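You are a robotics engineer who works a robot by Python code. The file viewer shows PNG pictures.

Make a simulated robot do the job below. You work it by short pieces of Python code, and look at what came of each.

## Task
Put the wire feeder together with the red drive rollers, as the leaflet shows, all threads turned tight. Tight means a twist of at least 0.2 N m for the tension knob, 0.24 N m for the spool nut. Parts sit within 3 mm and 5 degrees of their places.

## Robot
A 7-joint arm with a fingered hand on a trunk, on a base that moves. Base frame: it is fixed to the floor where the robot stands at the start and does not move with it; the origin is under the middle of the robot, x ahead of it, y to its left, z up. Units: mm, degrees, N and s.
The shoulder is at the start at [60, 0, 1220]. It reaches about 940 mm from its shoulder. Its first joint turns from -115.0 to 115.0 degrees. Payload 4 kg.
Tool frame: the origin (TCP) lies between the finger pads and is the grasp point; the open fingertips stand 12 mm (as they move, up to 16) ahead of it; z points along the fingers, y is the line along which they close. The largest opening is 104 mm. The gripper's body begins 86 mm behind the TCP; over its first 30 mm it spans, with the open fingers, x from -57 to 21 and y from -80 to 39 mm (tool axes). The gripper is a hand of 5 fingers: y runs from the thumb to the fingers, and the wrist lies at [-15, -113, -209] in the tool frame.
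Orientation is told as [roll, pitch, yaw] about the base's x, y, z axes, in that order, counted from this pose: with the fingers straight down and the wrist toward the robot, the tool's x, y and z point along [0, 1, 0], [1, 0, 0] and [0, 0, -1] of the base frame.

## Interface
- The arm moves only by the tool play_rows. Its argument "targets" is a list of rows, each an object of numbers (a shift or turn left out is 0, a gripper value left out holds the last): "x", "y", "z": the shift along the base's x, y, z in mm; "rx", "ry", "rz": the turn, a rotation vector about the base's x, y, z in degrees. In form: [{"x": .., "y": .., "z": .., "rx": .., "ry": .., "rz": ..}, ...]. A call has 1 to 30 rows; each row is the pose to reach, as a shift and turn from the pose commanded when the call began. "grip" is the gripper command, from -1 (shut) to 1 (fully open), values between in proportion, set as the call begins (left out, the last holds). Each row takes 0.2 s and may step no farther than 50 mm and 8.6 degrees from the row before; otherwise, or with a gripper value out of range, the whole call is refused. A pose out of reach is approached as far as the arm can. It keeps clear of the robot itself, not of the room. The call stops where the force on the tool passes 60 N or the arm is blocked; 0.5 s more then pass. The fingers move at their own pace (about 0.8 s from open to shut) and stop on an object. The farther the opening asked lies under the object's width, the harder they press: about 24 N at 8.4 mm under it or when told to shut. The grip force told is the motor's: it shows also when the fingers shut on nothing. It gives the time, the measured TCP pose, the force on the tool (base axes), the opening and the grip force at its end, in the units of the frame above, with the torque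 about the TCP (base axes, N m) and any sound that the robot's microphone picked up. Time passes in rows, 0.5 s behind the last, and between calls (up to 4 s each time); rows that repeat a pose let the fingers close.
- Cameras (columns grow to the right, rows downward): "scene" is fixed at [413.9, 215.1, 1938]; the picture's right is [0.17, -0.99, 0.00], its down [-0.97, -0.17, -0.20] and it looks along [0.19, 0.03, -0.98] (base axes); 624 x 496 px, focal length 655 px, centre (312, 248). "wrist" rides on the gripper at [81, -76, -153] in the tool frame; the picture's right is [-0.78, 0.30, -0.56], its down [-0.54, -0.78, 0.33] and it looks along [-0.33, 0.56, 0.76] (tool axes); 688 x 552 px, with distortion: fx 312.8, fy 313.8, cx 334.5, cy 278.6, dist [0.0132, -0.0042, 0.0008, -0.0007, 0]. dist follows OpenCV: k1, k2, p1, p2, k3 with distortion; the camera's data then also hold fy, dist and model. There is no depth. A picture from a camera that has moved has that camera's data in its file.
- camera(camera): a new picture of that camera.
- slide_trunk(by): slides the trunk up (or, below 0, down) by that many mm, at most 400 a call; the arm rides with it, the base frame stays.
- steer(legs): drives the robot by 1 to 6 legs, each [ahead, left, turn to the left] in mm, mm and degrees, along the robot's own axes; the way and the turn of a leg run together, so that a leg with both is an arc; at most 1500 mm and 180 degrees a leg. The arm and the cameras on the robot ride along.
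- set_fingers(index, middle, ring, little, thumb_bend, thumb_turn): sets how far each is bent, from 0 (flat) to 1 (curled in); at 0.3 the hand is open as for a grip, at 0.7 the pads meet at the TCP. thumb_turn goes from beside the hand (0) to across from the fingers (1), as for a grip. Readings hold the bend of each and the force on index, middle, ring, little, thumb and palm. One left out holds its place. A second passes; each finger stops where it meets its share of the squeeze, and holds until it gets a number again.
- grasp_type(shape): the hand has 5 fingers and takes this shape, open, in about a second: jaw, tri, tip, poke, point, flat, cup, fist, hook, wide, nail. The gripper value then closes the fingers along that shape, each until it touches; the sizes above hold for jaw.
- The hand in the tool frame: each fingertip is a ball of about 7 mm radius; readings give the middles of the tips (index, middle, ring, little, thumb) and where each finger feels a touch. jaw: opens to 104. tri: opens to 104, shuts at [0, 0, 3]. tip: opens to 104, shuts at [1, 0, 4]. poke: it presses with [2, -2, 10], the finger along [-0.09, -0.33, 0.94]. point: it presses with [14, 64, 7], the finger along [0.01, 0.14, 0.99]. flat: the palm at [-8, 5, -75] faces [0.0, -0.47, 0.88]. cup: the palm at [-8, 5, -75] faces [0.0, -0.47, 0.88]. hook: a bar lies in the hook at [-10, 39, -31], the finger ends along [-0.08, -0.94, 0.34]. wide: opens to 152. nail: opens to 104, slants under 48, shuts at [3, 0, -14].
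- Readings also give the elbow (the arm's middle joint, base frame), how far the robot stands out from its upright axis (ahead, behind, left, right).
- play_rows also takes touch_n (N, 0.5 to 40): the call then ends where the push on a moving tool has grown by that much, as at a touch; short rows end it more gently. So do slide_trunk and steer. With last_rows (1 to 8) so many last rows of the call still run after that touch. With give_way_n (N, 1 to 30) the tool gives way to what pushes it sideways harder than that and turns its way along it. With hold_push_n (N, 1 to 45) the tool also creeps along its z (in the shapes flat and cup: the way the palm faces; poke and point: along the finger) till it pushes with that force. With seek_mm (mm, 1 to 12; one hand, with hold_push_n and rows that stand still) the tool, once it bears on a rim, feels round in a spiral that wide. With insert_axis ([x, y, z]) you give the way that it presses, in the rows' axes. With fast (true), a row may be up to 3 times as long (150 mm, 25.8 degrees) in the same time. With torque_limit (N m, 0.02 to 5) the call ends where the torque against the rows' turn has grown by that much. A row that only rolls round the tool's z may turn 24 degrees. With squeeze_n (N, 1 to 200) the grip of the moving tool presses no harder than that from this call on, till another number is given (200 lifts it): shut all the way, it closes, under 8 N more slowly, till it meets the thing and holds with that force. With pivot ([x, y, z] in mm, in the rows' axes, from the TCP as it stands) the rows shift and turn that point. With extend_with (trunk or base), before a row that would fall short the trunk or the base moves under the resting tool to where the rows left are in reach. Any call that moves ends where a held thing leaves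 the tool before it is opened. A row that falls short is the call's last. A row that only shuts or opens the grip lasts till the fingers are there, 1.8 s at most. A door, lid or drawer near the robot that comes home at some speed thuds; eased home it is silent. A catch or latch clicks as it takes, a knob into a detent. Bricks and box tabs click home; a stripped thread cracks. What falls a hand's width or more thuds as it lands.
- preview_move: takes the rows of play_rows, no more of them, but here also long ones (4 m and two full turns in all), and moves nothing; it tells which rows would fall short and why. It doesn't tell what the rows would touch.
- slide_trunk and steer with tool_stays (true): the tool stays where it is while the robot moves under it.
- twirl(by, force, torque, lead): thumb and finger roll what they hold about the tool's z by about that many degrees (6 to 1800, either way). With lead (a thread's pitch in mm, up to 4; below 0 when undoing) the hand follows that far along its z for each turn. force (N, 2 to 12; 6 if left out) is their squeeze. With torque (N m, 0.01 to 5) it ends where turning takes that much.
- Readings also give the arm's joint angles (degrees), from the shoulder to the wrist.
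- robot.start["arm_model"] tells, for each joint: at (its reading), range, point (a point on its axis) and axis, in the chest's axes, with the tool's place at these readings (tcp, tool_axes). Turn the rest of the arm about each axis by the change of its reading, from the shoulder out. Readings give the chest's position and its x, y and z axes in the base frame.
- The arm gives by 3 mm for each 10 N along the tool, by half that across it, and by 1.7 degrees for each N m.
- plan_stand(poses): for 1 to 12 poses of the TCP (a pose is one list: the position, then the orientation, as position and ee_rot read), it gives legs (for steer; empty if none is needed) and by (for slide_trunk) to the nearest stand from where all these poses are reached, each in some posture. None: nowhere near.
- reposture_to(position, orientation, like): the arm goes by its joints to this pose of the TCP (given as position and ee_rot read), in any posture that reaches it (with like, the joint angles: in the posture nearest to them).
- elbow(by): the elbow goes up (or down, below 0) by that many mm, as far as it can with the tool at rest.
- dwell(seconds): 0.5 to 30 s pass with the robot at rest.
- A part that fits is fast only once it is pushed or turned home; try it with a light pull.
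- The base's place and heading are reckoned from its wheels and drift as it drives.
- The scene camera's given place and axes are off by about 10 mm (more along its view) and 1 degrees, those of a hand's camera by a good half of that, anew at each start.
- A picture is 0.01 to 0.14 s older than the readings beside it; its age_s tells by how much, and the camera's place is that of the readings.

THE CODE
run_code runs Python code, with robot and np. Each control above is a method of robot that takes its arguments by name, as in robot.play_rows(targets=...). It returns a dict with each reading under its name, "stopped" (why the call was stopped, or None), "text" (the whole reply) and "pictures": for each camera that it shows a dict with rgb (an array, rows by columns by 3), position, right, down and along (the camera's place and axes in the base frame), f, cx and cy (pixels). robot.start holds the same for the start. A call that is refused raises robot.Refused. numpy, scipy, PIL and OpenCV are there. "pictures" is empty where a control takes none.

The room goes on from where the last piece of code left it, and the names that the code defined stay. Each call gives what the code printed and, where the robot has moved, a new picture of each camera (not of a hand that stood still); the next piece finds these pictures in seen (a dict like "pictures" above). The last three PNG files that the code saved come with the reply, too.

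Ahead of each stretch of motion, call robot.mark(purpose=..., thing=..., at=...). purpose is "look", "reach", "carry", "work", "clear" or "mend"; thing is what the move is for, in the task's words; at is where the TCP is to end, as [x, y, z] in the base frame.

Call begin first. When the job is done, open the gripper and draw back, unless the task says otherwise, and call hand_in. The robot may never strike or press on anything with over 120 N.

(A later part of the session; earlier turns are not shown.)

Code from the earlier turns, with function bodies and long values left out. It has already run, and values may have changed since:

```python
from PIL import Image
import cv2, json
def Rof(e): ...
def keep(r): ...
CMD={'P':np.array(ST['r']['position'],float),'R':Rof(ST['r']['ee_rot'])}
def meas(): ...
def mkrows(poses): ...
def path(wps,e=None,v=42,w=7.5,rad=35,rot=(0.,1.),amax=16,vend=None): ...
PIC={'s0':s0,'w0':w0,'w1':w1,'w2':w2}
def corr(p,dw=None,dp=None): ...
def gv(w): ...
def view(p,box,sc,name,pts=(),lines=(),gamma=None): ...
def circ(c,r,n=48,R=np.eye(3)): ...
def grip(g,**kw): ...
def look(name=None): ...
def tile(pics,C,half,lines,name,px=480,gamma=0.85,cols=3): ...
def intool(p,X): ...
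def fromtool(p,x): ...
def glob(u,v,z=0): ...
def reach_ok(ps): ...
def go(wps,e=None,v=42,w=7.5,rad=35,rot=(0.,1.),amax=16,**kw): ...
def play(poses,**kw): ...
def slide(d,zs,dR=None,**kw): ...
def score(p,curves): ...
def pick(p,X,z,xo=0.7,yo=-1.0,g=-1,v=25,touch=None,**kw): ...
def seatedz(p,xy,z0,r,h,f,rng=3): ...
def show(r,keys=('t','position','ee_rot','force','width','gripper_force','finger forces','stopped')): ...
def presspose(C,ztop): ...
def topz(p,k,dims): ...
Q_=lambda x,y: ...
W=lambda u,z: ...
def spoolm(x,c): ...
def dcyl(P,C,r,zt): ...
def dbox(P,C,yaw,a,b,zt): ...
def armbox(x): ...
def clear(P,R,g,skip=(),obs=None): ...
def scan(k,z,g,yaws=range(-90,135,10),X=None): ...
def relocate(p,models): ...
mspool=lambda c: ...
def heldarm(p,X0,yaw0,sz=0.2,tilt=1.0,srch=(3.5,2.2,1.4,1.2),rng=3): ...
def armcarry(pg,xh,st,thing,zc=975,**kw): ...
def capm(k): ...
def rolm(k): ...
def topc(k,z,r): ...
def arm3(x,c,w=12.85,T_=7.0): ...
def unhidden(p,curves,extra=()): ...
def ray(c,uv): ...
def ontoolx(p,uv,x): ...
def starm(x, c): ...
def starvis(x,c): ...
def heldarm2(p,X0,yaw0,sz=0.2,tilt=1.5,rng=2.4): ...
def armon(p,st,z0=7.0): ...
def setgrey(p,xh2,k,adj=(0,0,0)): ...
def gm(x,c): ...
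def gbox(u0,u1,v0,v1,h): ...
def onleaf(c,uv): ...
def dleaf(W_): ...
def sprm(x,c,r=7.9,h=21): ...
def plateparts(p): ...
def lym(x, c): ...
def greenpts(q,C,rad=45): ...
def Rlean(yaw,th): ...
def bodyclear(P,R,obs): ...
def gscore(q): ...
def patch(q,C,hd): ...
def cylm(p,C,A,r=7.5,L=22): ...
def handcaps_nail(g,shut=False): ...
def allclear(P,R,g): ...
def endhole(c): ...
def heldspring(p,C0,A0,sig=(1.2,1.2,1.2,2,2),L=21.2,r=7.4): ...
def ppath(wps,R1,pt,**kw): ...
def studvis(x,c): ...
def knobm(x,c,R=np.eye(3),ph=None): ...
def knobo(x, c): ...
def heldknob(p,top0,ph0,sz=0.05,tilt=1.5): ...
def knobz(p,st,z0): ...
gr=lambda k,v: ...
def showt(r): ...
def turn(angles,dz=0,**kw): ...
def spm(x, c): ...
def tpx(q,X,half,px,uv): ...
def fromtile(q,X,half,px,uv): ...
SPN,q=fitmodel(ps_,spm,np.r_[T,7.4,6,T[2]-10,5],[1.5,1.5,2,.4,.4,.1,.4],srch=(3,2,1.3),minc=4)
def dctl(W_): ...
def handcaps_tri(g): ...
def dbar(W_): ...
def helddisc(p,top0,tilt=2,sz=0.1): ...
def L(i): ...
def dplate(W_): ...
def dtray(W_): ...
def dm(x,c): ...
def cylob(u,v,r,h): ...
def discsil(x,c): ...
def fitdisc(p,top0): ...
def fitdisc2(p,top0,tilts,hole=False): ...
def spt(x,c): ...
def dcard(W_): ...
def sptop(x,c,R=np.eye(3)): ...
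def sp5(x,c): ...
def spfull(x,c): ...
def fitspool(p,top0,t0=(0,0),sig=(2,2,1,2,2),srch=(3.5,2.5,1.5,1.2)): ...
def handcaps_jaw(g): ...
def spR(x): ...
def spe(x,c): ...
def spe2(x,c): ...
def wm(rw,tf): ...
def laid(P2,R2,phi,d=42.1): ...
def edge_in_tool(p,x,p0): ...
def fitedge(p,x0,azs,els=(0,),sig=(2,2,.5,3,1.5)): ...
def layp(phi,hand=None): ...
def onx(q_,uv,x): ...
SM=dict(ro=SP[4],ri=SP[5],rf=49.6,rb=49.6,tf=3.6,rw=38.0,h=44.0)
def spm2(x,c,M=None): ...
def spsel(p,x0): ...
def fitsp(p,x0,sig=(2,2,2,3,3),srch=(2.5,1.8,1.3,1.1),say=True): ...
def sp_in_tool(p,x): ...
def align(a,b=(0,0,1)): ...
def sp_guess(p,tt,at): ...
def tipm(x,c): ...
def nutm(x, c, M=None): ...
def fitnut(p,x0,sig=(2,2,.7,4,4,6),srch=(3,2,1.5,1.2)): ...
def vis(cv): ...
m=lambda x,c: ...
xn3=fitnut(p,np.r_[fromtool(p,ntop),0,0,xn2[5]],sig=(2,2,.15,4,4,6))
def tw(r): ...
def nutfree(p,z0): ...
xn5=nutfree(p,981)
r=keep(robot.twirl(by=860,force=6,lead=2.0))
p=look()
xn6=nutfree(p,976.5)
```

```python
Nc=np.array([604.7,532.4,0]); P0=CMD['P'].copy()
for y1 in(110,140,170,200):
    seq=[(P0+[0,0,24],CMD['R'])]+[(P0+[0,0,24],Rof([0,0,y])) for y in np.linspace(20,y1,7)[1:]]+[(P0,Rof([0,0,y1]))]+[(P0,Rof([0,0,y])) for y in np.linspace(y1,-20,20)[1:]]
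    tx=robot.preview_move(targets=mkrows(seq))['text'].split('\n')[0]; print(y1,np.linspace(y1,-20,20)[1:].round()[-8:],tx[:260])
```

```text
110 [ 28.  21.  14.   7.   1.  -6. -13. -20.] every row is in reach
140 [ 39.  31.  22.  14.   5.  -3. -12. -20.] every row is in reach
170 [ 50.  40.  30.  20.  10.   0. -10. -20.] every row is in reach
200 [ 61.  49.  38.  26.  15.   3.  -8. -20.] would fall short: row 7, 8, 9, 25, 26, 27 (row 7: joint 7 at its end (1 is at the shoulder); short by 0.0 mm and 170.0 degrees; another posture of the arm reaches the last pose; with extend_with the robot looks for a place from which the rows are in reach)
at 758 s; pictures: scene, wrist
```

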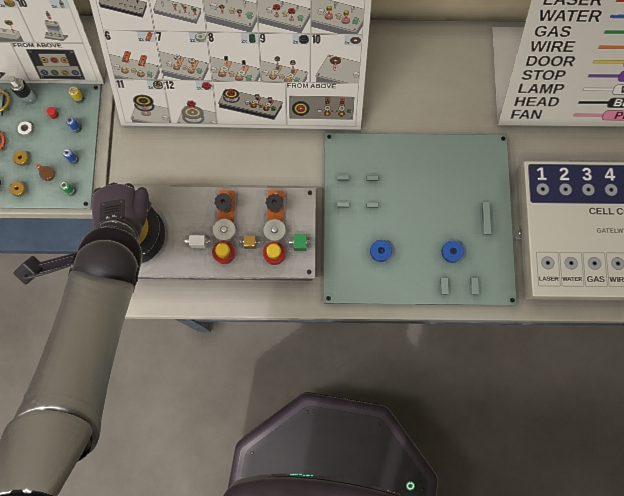

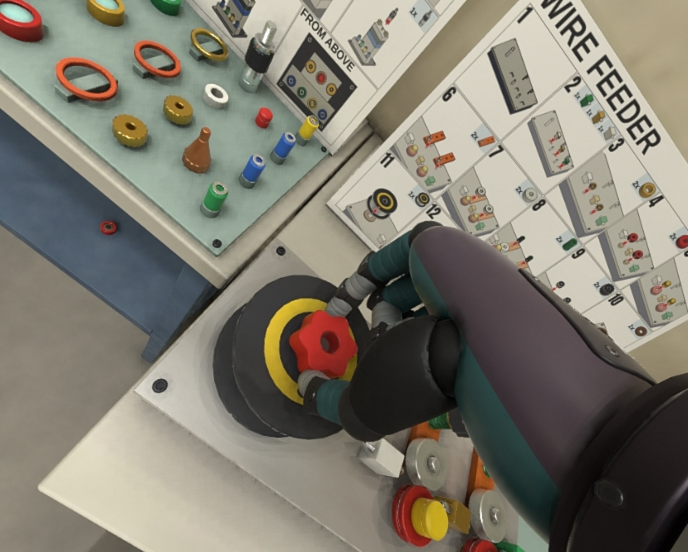

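```python
robot.mark(purpose='reach',thing='spool nut',at=[604.7,532.4,975.3])
P0=CMD['P'].copy(); R_=CMD['R']; R1=Rof([0,0,124.])
ps=[(P0,R_),(P0+[0,0,2],R_)]
CMD['P']=P0+[0,0,2]; q_=path([P0+[0.6,0,24]],R1,v=10,w=8.3,amax=5); CMD['P']=P0
n=len(q_); ps+=[(np.r_[a[:2],P0[2]+2+22*min(1,(i+1)/5.)],b) for i,(a,b) in enumerate(q_)]
reach_ok(ps); r=play(ps,grip=gv(60)); show(r)
r=keep(robot.grasp_type(shape='tri')); show(r); print(r['joint angles'],[l for l in r['text'].split('\n') if 'allow' in l])
handcaps=handcaps_tri
p=look(); xn7=fitnut(p,np.r_[xn6[:3],0,0,xn6[5]],sig=(1.5,1.5,.5,1,1,6))
view(p,(250,270,400,410),6,'a.png',lines=nutm(xn7,corr(p)),gamma=0.8);
```

```text
{'t': 763.0, 'position': [604.7, 534.4, 999.4], 'ee_rot': [0.2, 0.0, 124.1], 'force': [-0.4, -0.6, 0.2], 'width': 61.0, 'gripper_force': 0.0, 'finger forces': [0.0, 0.0, 0.0, 0.0, 0.1, 0.0], 'stopped': None}
{'t': 763.9, 'position': [604.7, 534.3, 999.2], 'ee_rot': [0.2, 0.0, 124.1], 'force': [-0.4, -0.1, -0.3], 'width': 102.6, 'gripper_force': 0.1, 'finger forces': [0.0, 0.0, 0.0, 0.0, 0.0, 0.1], 'stopped': None}
[-39.9, 56.9, -9.7, 69.2, -128.8, -65.4, 63.3] []
w214 leaf 0 ['pNL'] rms 0.14 TCP [605.9  532.09 998.9 ] -cmd [ 1.8  -1.91 -1.1 ] ee [  0.22  -0.02 124.16]
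w214 nut [604.8  533.25 976.05   0.01   0.02   5.12] (112, 0.16) tool [ 0.17  1.57 22.86] foot [604.8  533.25 958.35]
at 764 s; pictures: scene, wrist, a.png
```

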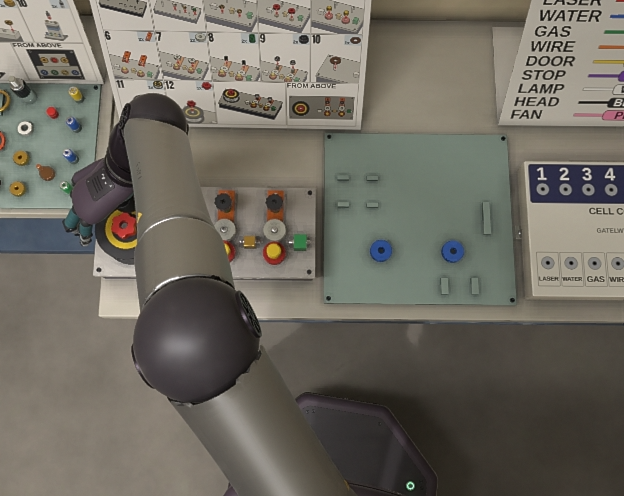

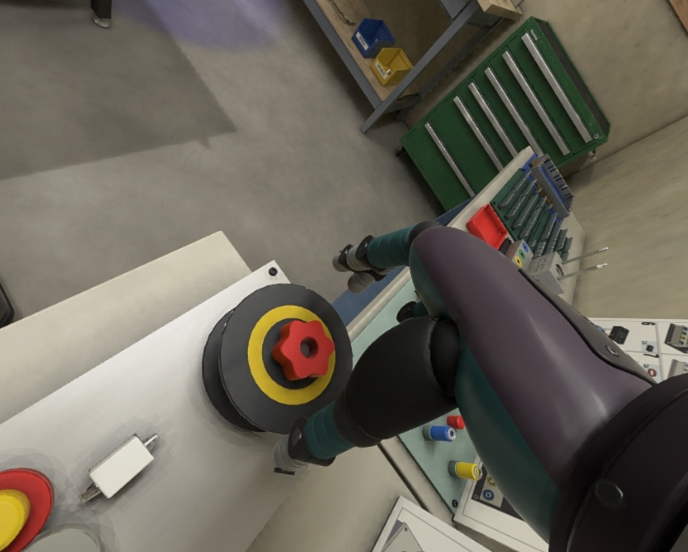

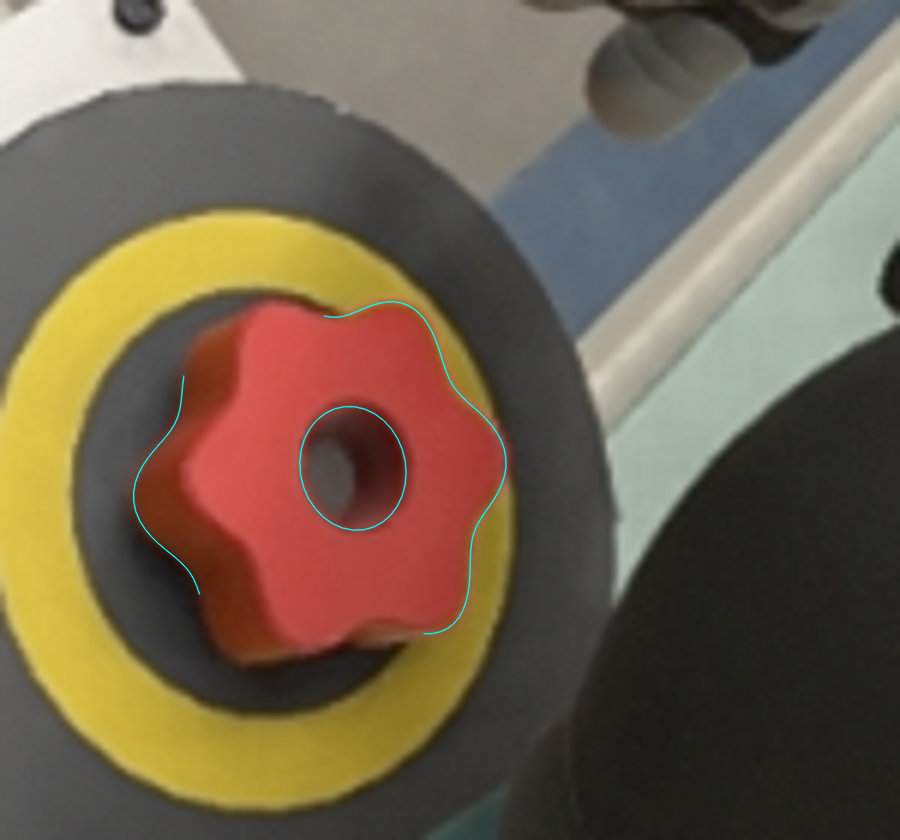

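```python
it=intool(p,xn7); t=CMD['P']+CMD['R']@np.array([it[0]-0.0,it[1]-0.8,0])+[0,0,-24.3]
r=go([np.r_[t[:2],t[2]+14],t],v=8,rad=6,amax=5,grip=gv(50)); show(r)
p=look(); xn8=fitnut(p,np.r_[xn7[:3],0,0,xn7[5]],sig=(2,2,.5,1,1,6)); it=intool(p,xn8)
if abs(it[0])<2 and abs(it[1]-0.8)<2.5 and -4.5<it[2]<-0.5:
    r=grip(-1,squeeze_n=200); showt(r); print(r['fingertips'],r.get('touch'))
    p=look(); xn8=fitnut(p,xn8,sig=(2,2,.5,1,1,6))
view(p,(250,270,400,410),6,'a.png',lines=nutm(xn8,corr(p)),gamma=0.8);
```

```text
{'t': 765.5, 'position': [604.4, 534.2, 976.1], 'ee_rot': [0.2, 0.0, 124.1], 'force': [-0.3, -0.3, 0.0], 'width': 49.6, 'gripper_force': 0.0, 'finger forces': [0.0, 0.1, 0.1, 0.0, 0.0, 0.1], 'stopped': None}
w215 leaf 0 ['pNL'] rms 0.10 TCP [604.72 534.   974.92] -cmd [ 1.2  -0.55 -0.78] ee [  0.2    0.1  124.22]
w215 nut [604.66 533.98 976.06   0.41   1.07   4.7 ] (110, 0.27) tool [ 0.07  0.02 -1.14] foot [604.33 534.1  958.37]
{'t': 767.0, 'position': [604.1, 534.2, 976.2], 'ee_rot': [0.2, 0.0, 124.1], 'force': [0.1, -0.3, 0.5], 'ft_torque': [0.02, 0.01, 0.01], 'width': 29.9, 'gripper_force': 17.4, 'finger forces': [8.8, 6.2, 0.0, 0.1, 14.5, 0.0], 'stopped': None} mean force: [-0.34, 0.46, 0.2]
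[[8.8, 20.7, 4.4], [-8.2, 21.7, 4.0], [-25.2, -7.9, -57.8], [-35.6, -8.6, -64.0], [0.0, -22.9, 2.1]] [[7.0, 17.3, 4.7], [-7.5, 15.8, 3.6], None, None, [0.7, -17.7, 3.1]]
w216 leaf 0 ['pNL'] rms 0.08 TCP [604.82 533.65 974.55] -cmd [ 1.29 -0.89 -1.15] ee [  0.19  -0.01 124.19]
w216 nut [604.85 533.54 976.15   0.65   1.44   5.47] (113, 0.22) tool [ 0.04 -0.12 -1.6 ] foot [604.41 533.74 958.46]
at 767 s; pictures: scene, wrist, a.png
```

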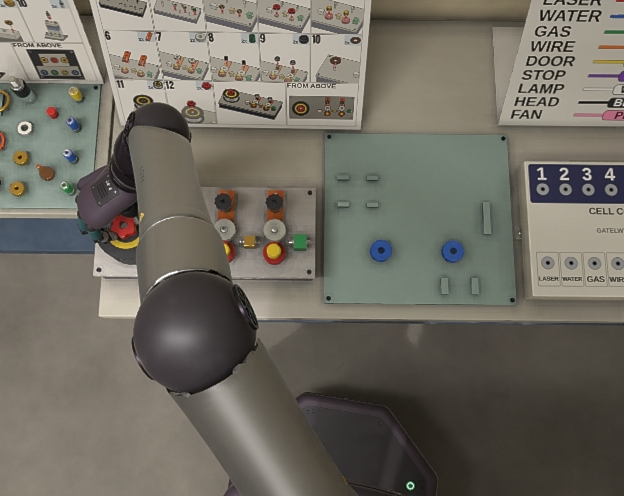

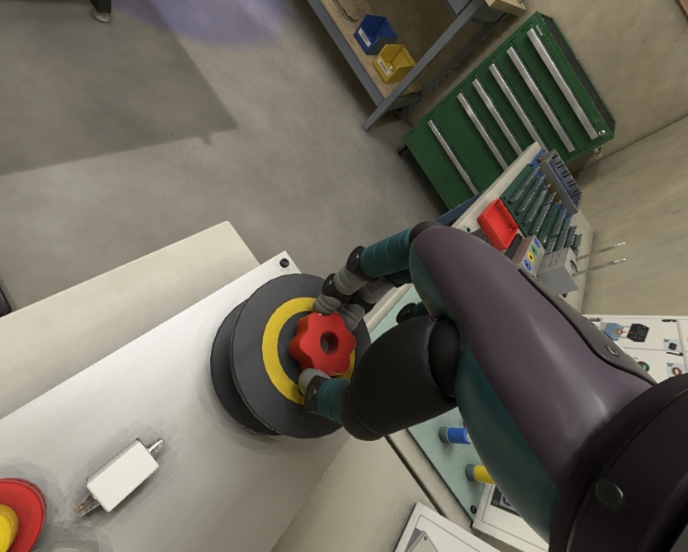

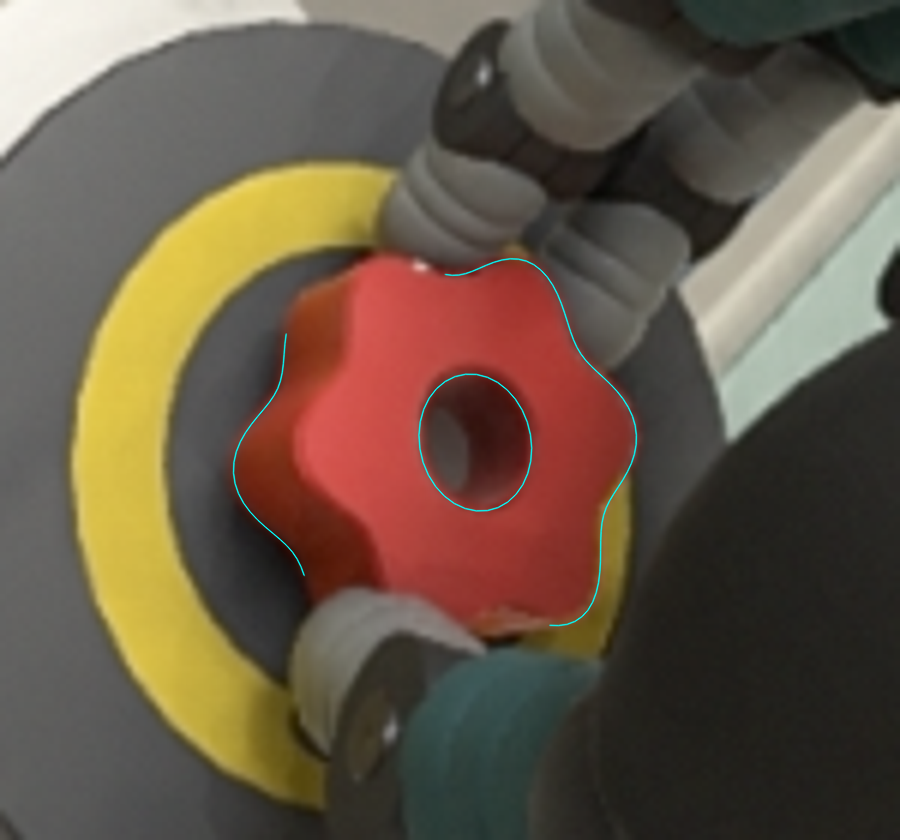

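```python
robot.mark(purpose='work',thing='spool nut',at=[604.7,532.4,974.3])
r=turn(list(np.arange(2.5,75.1,2.5)),dz=2.0,torque_limit=0.24); showt(r); print(r['fingertips'],r.get('touch')); print(r['text'].split('\n')[-1])
p=look()
def nutphase(p,xy,z):
    c=corr(p); x0=max([np.r_[xy,z,0,0,ph] for ph in np.arange(0,60,2.)],key=lambda x:score(p,nutm(x,c)))
    return fitnut(p,x0,sig=(1.5,1.5,.5,1,1,6))
xn9=nutphase(p,fromtool(p,intool(PIC['w216'],xn8))[:2],xn8[2])
view(p,(250,270,400,410),6,'a.png',lines=nutm(xn9,corr(p)),gamma=0.8);
```

```text
turned 10.7
{'t': 769.0, 'position': [603.5, 533.6, 975.6], 'ee_rot': [0.4, -0.1, 113.3], 'force': [-1.1, 0.5, -0.1], 'ft_torque': [-0.01, 0.03, 0.27], 'width': 24.9, 'gripper_force': 24.2, 'finger forces': [14.1, 10.9, 0.0, 0.1, 22.9, 0.1], 'stopped': 'stopped in row 6: the torque grew by the amount asked; the commanded pose is now the measured one'}
[[11.5, 19.7, 4.0], [-7.8, 21.0, 3.8], [-24.0, -4.2, -65.7], [-37.1, -5.0, -69.7], [-2.9, -21.4, 2.3]] [[7.7, 16.1, 3.6], [-6.9, 17.2, 3.2], None, None, [-1.8, -17.5, 2.4]]
stopped in row 6: the torque grew by the amount asked; the commanded pose is now the measured one
w217 leaf 0 ['pNL'] rms 1.57 TCP [604.39 533.2  974.62] -cmd [ 0.89 -0.4  -0.98] ee [  0.46   0.14 113.48]
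w217 nut [604.73 534.07 976.27   0.09  -0.37   3.97] (115, 0.2) tool [-0.64  0.66 -1.66] foot [604.84 534.1  958.57]
at 769 s; pictures: scene, wrist, a.png
```

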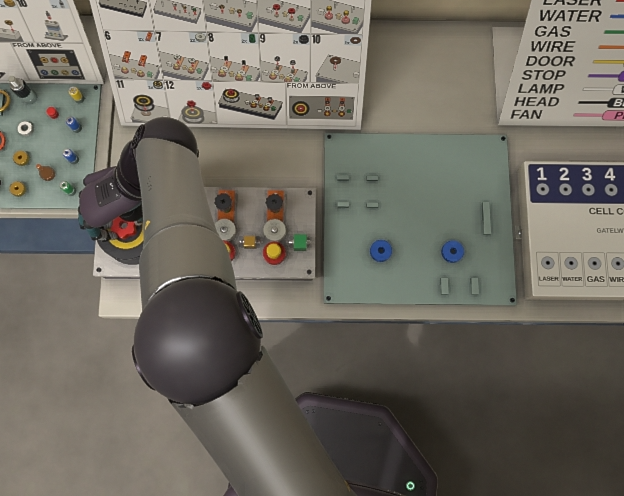

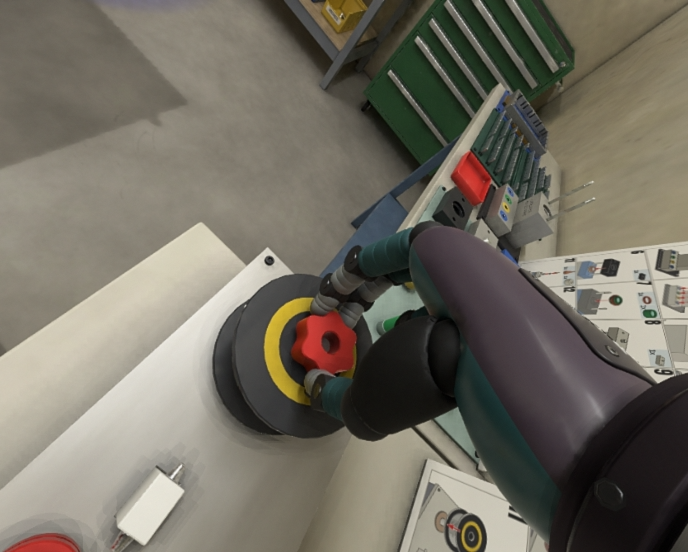

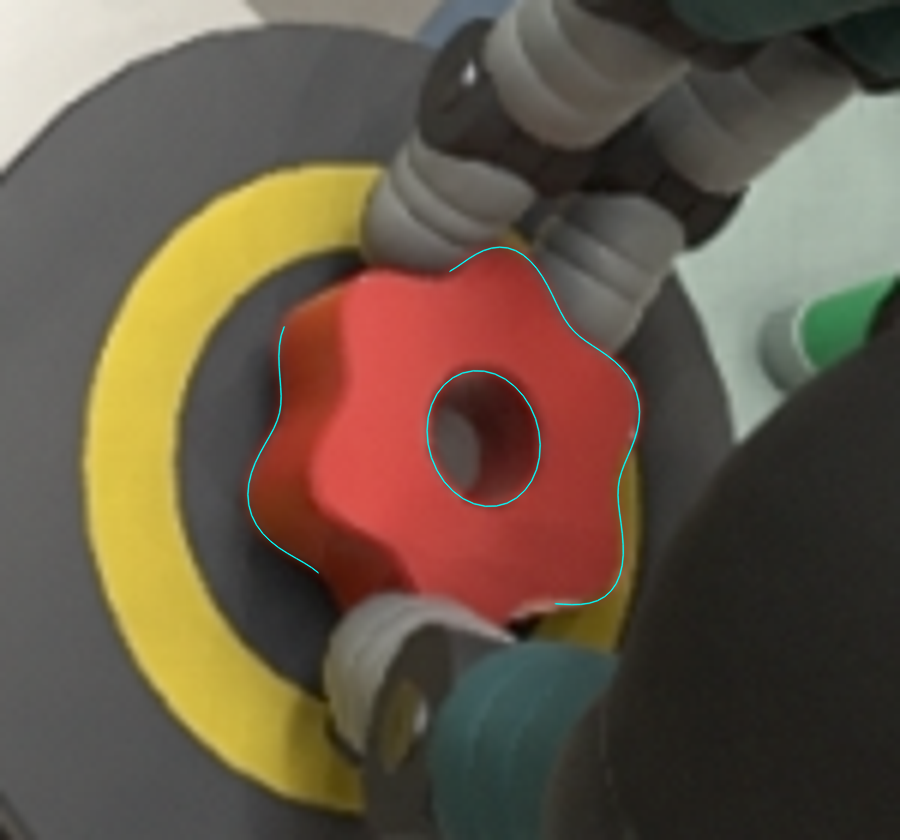

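```python
r=turn([1.5,3,4.5,6],torque_limit=0.1); showt(r); print(r['fingertips'],r.get('touch')); print([l for l in r['text'].split('\n') if l.startswith(('heard','stopped'))])
p=look(); xn10=nutphase(p,fromtool(p,intool(PIC['w217'],xn9))[:2],xn9[2])
```

```text
turned 1.8
{'t': 770.5, 'position': [603.8, 533.9, 975.8], 'ee_rot': [0.6, 0.0, 111.5], 'force': [0.0, 0.5, -0.4], 'ft_torque': [0.04, 0.07, 0.36], 'width': 25.1, 'gripper_force': 24.0, 'finger forces': [16.8, 10.3, 0.0, 0.0, 23.6, 0.1], 'stopped': 'stopped in row 3: the torque grew by the amount asked; the commanded pose is now the measured one'}
[[9.8, 19.7, 3.6], [-7.8, 21.0, 3.8], [-24.0, -4.2, -65.7], [-37.1, -5.0, -69.7], [-0.9, -23.1, 3.3]] [[6.7, 16.9, 4.3], [-7.1, 17.2, 3.3], None, None, [0.0, -17.2, 2.7]]
['stopped in row 3: the torque grew by the amount asked; the commanded pose is now the measured one']
w218 leaf 0 ['pNL'] rms 0.08 TCP [604.66 532.52 975.87] -cmd [ 0.86 -1.38  0.07] ee [  0.51   0.1  111.64]
w218 nut [604.68 533.02 977.5    0.11  -0.41  59.08] (116, 0.15) tool [-0.18  0.45 -1.63] foot [604.8  533.06 959.8 ]
at 770 s; pictures: scene, wrist
```

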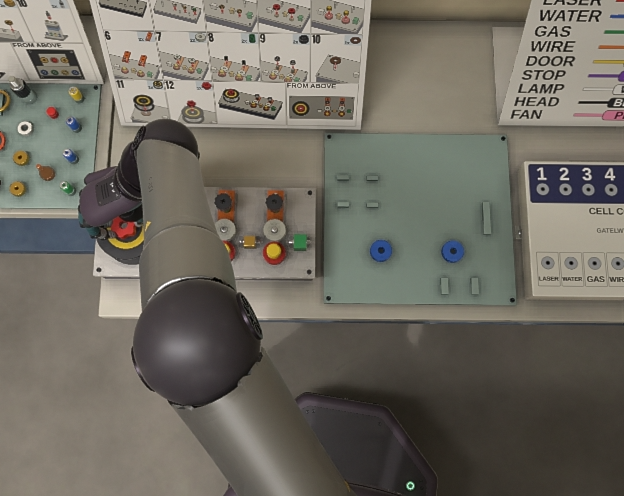

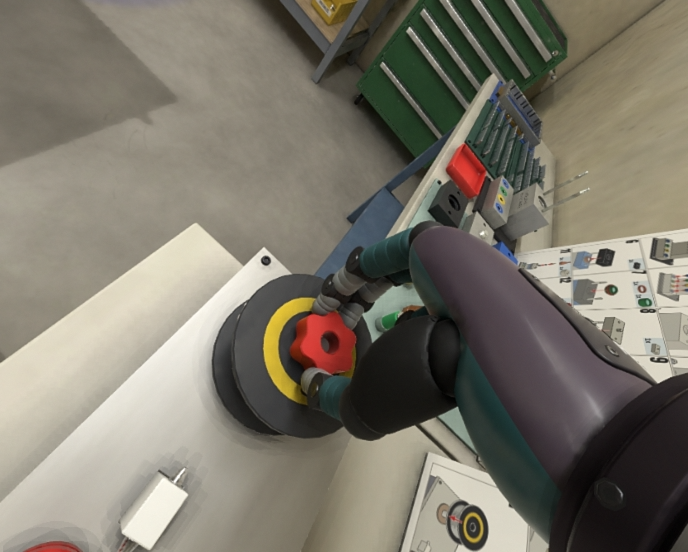

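```python
P0=CMD['P'].copy(); R_=CMD['R']; tgt=np.array([470.,400.,1070.])
robot.mark(purpose='clear',thing='spool nut',at=[float(v) for v in tgt])
ps=[(P0,R_),(P0+[0,0,1],R_)]
CMD['P']=P0+[0,0,1]; ps+=path([P0+[0,0,55],tgt],Rof([0,-12,35.]),v=34,w=7.5,rad=30,rot=(0.15,1.0),amax=10); CMD['P']=P0
reach_ok(ps); r=play(ps,grip=1); show(r); print(r['joint angles'])
p=look()
Image.fromarray(p['rgb']).resize((1376,1104),Image.BICUBIC).save('a.png')
s=robot.camera(camera='scene')['pictures']['scene']
Image.fromarray(s['rgb']).crop((80,150,350,310)).resize((1350,800),Image.BICUBIC).save('b.png')
```

```text
{'t': 780.0, 'position': [469.1, 399.5, 1070.7], 'ee_rot': [-0.1, -11.9, 34.6], 'force': [-0.7, -0.6, -0.3], 'width': 95.4, 'gripper_force': 0.0, 'finger forces': [0.0, 0.0, 0.0, 0.0, 0.0, 0.0], 'stopped': None}
[-88.2, 15.2, -39.7, 141.2, 13.8, -20.6, 4.0]
w219 leaf 7 ['pNR', 'pNL', 'tNL'] rms 0.25 TCP [ 470.74  398.34 1070.69] -cmd [ 0.74 -1.66  0.69] ee [ -0.15 -11.83  34.62]
at 781 s; pictures: scene, wrist, a.png, b.png
```

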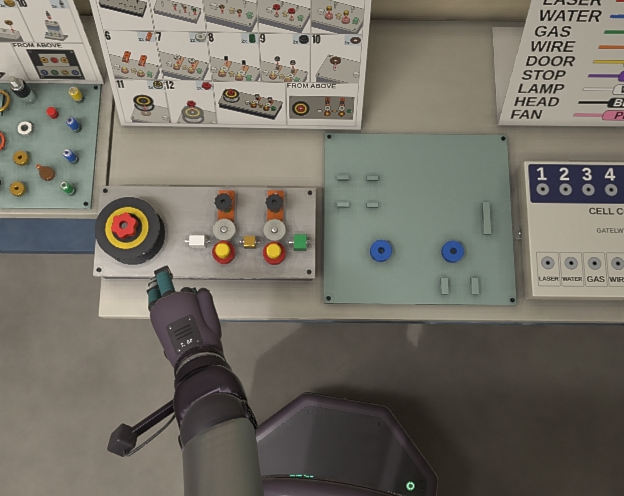

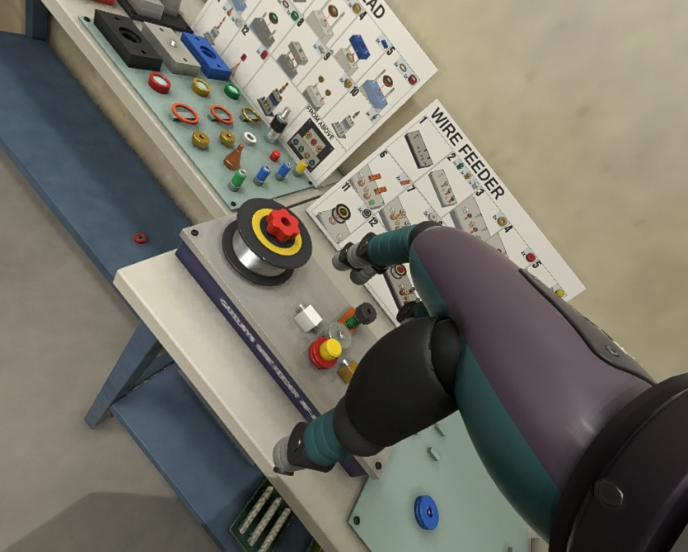

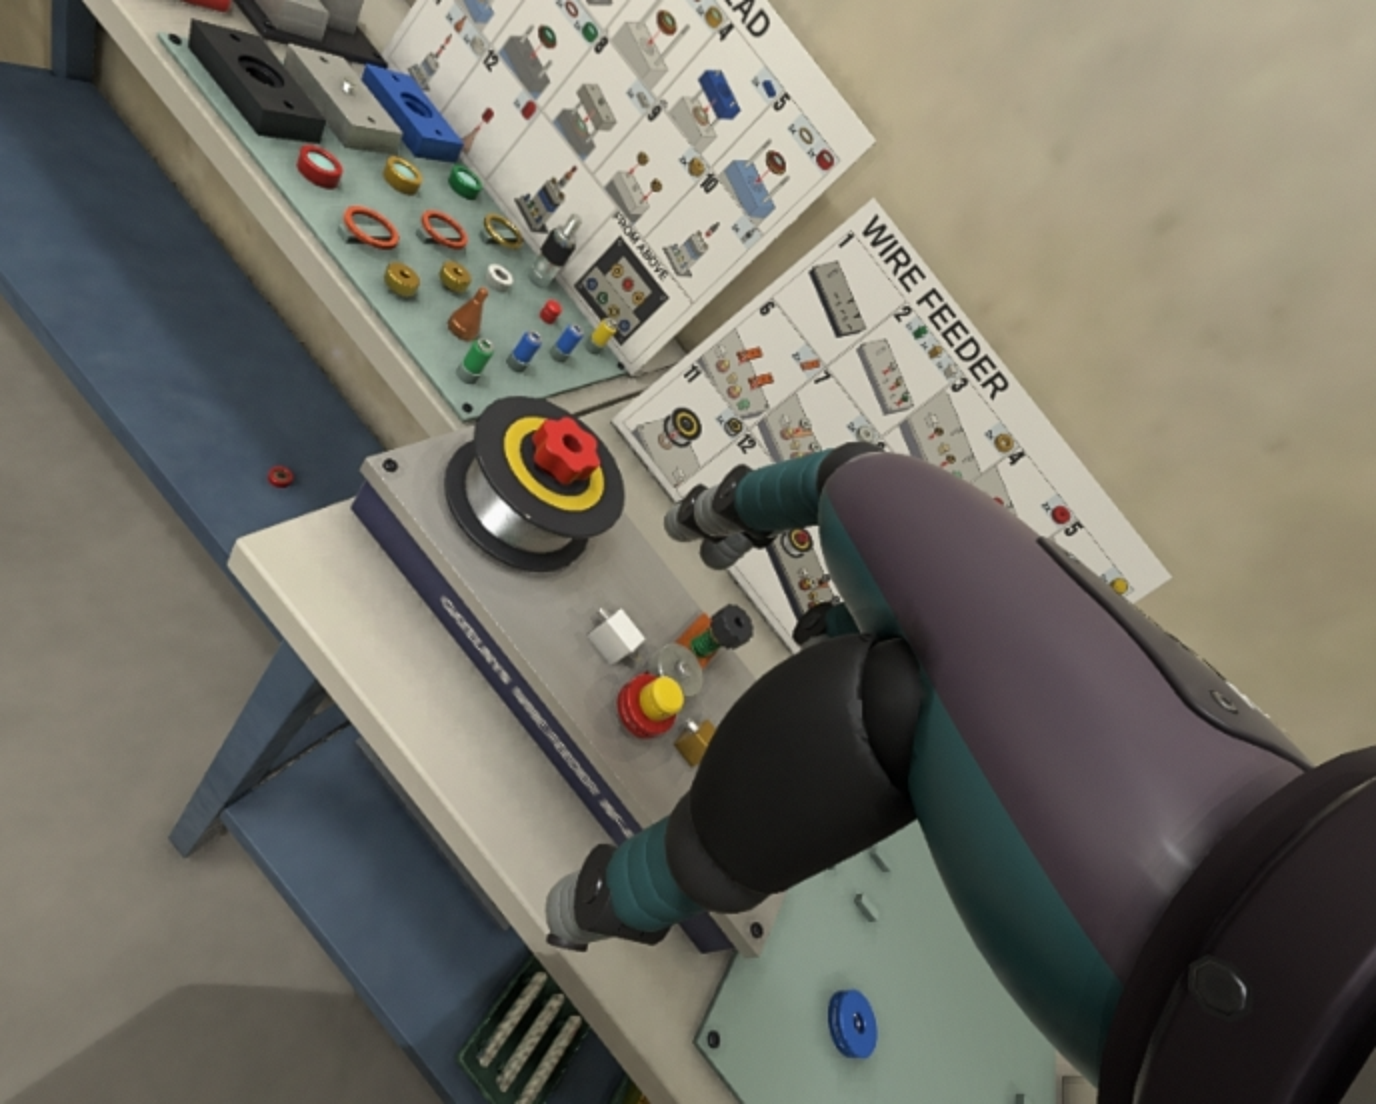

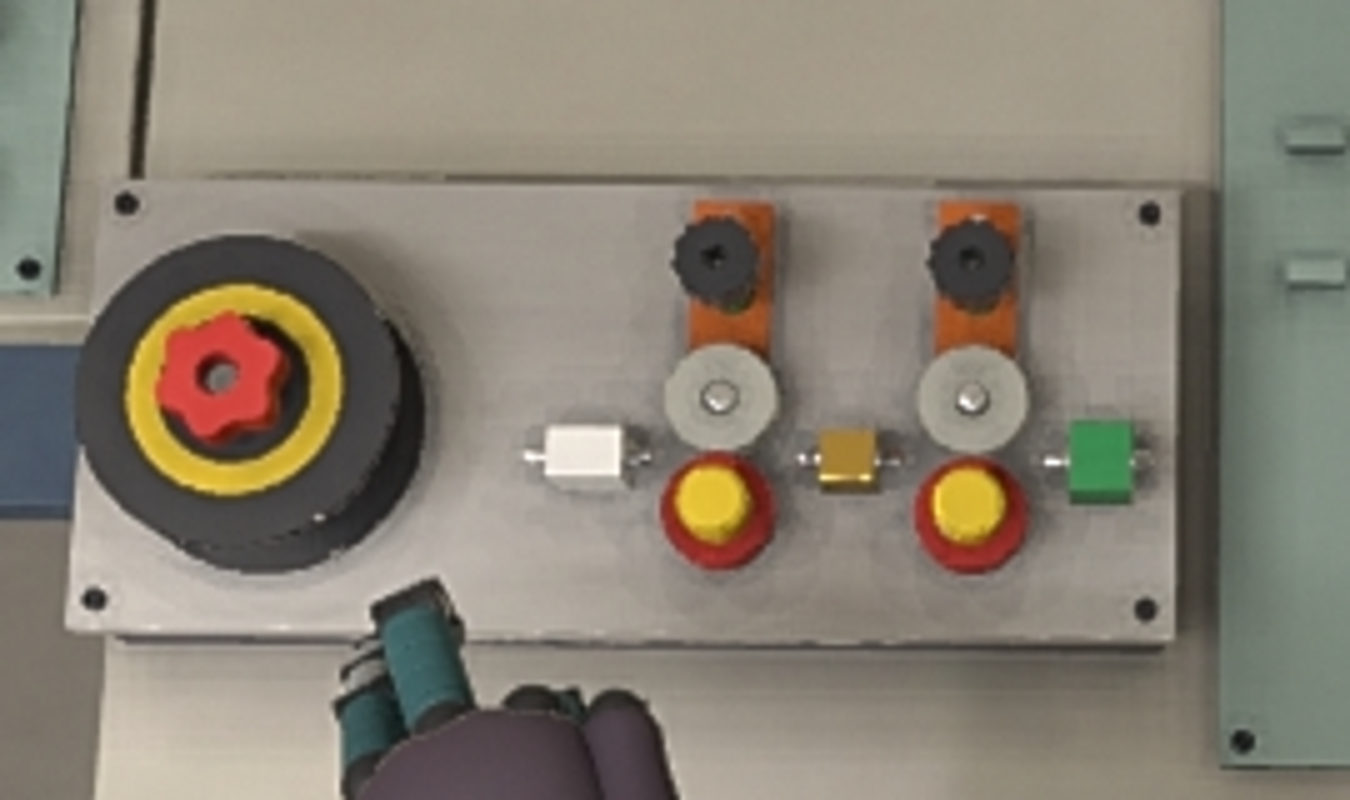

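```python
s0=robot.start['pictures']['scene']['rgb']; s1=s['rgb']
Image.fromarray(np.hstack([s0[:340],s1[:340]])).resize((1872,510),Image.BICUBIC).save('a.png')
# leaflet's top view, rectified from a close picture
q_=PIC['w167']['rgb']; src=np.float32([[474,492],[712,276],[686,402],[490,627]])/2
Hm=cv2.getPerspectiveTransform(src,np.float32([[0,0],[1000,0],[1000,420],[0,420]])); top=cv2.warpPerspective(q_,Hm,(1000,420),flags=cv2.INTER_CUBIC)
q2=PIC['w190']['rgb']; side=np.array(Image.fromarray(q2).crop((0,0,344,400)).resize((722,840),Image.BICUBIC))
pl=np.array(Image.fromarray(s1).crop((92,184,318,280)).resize((1000,420),Image.BICUBIC))
Image.fromarray(np.hstack([np.vstack([top,pl]),side])).save('b.png')
ims=[]
for n,(u,v) in(('w214',(0,76)),('w219',(0,76)),('w192',(0,76)),('w191',(0,0)),('w191',(0,-76)),('w205',(0,-80))):
    ims.append(tile([PIC[n]],glob(u,v,10),34,lambda c:[],None,px=420))
Image.fromarray(np.vstack([np.hstack(ims[:3]),np.hstack(ims[3:])])).save('c.png')
```

```text
at 781 s; pictures: a.png, b.png, c.png
```

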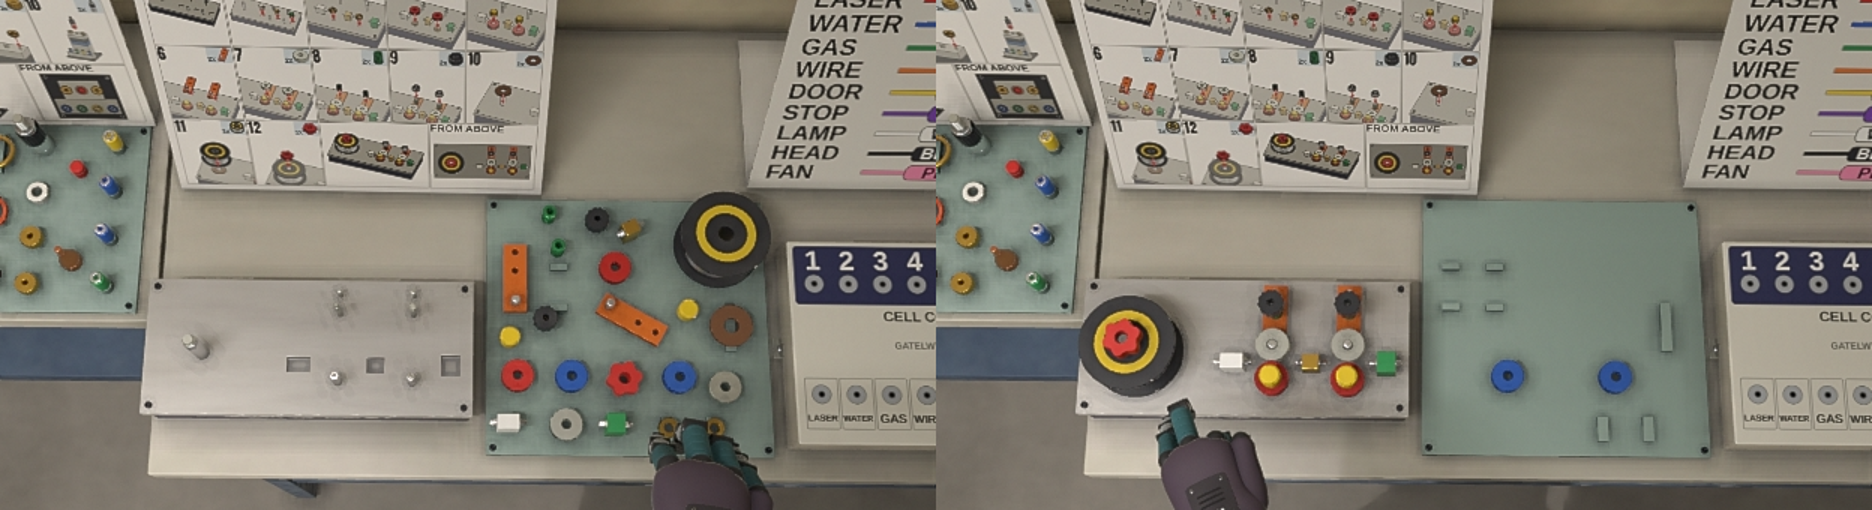

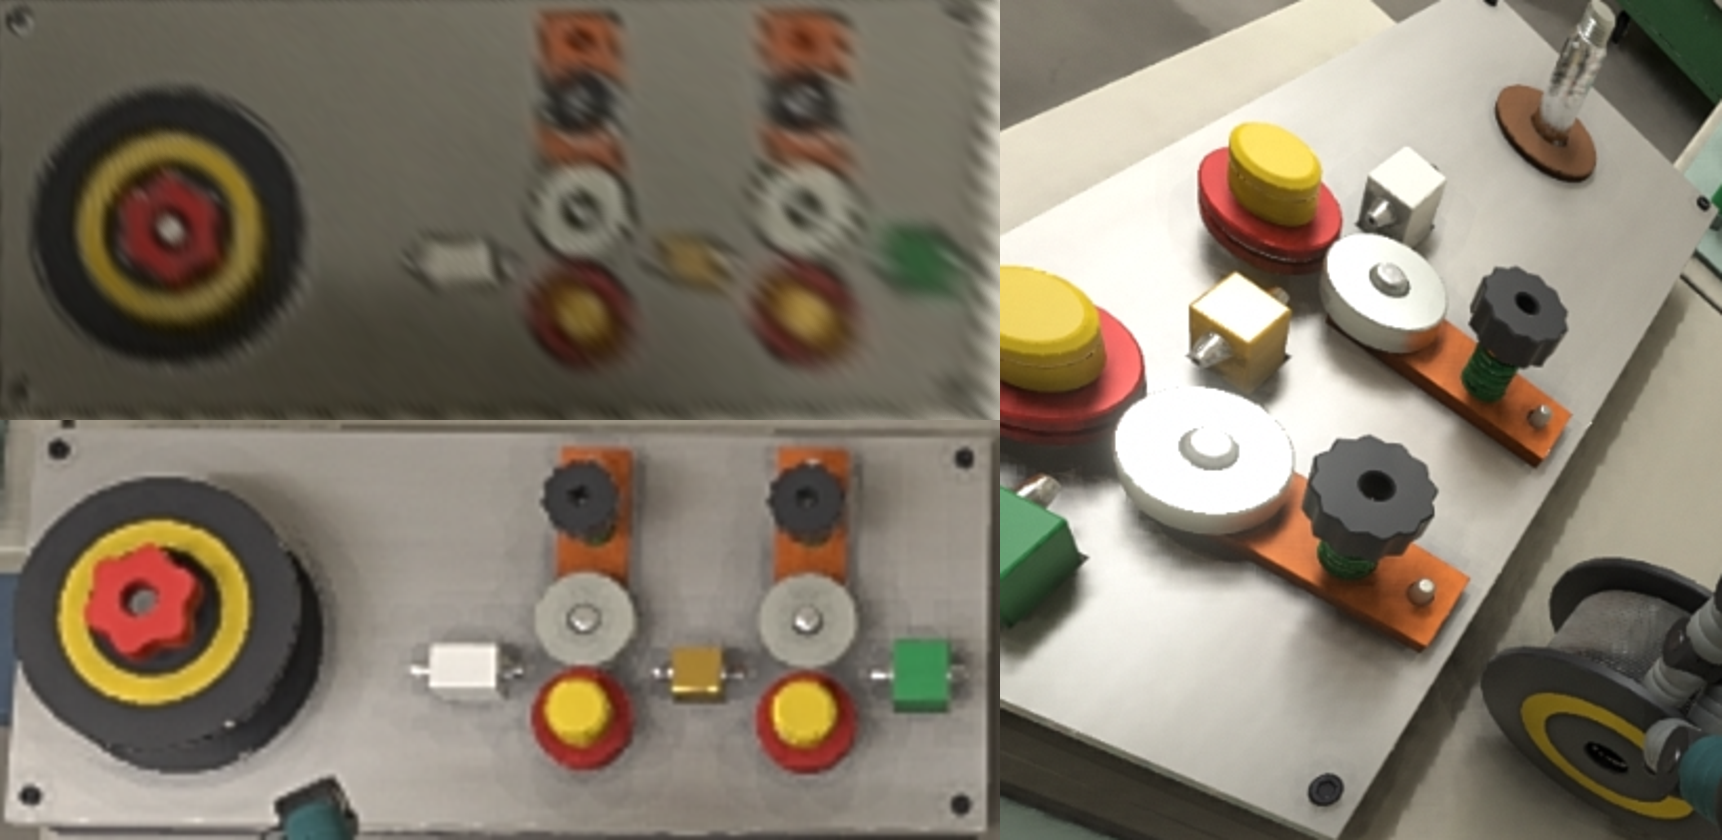

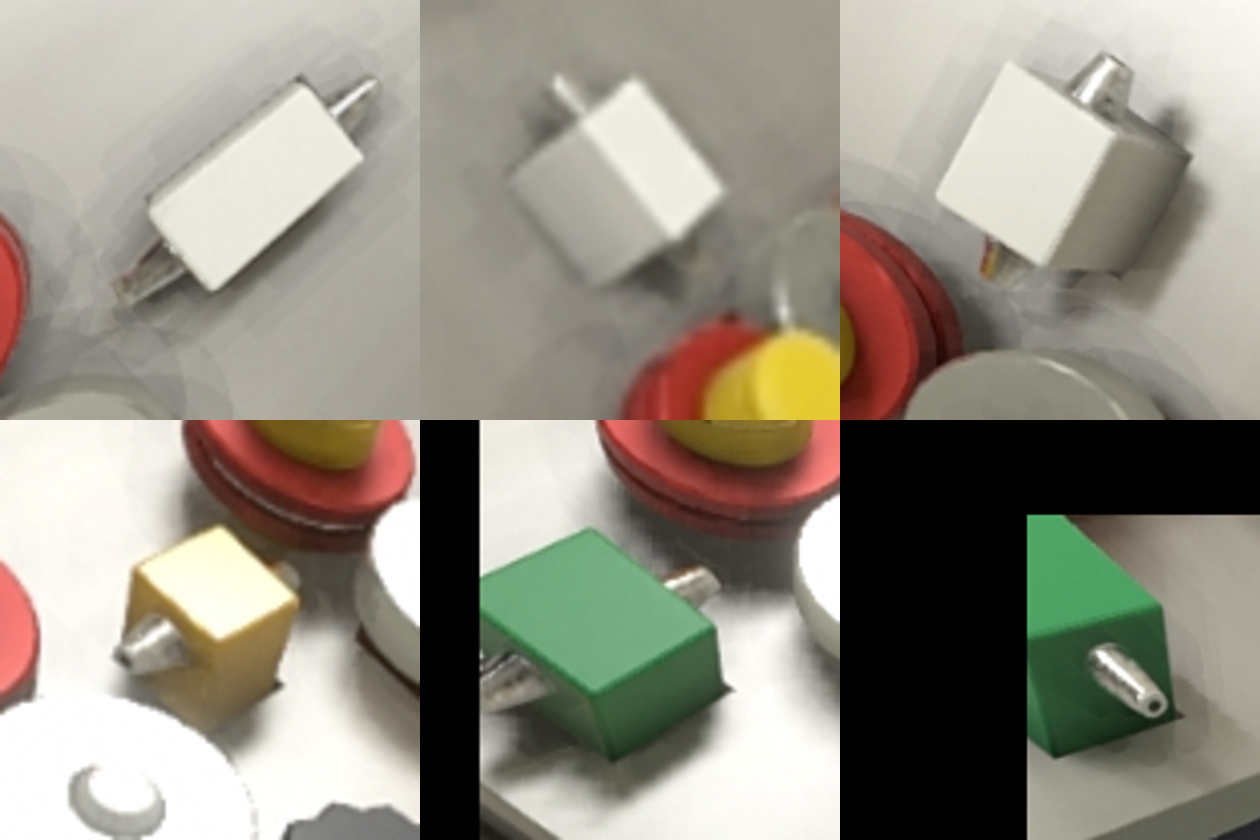

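Request:
hand_in()

```text
Handed in.
```

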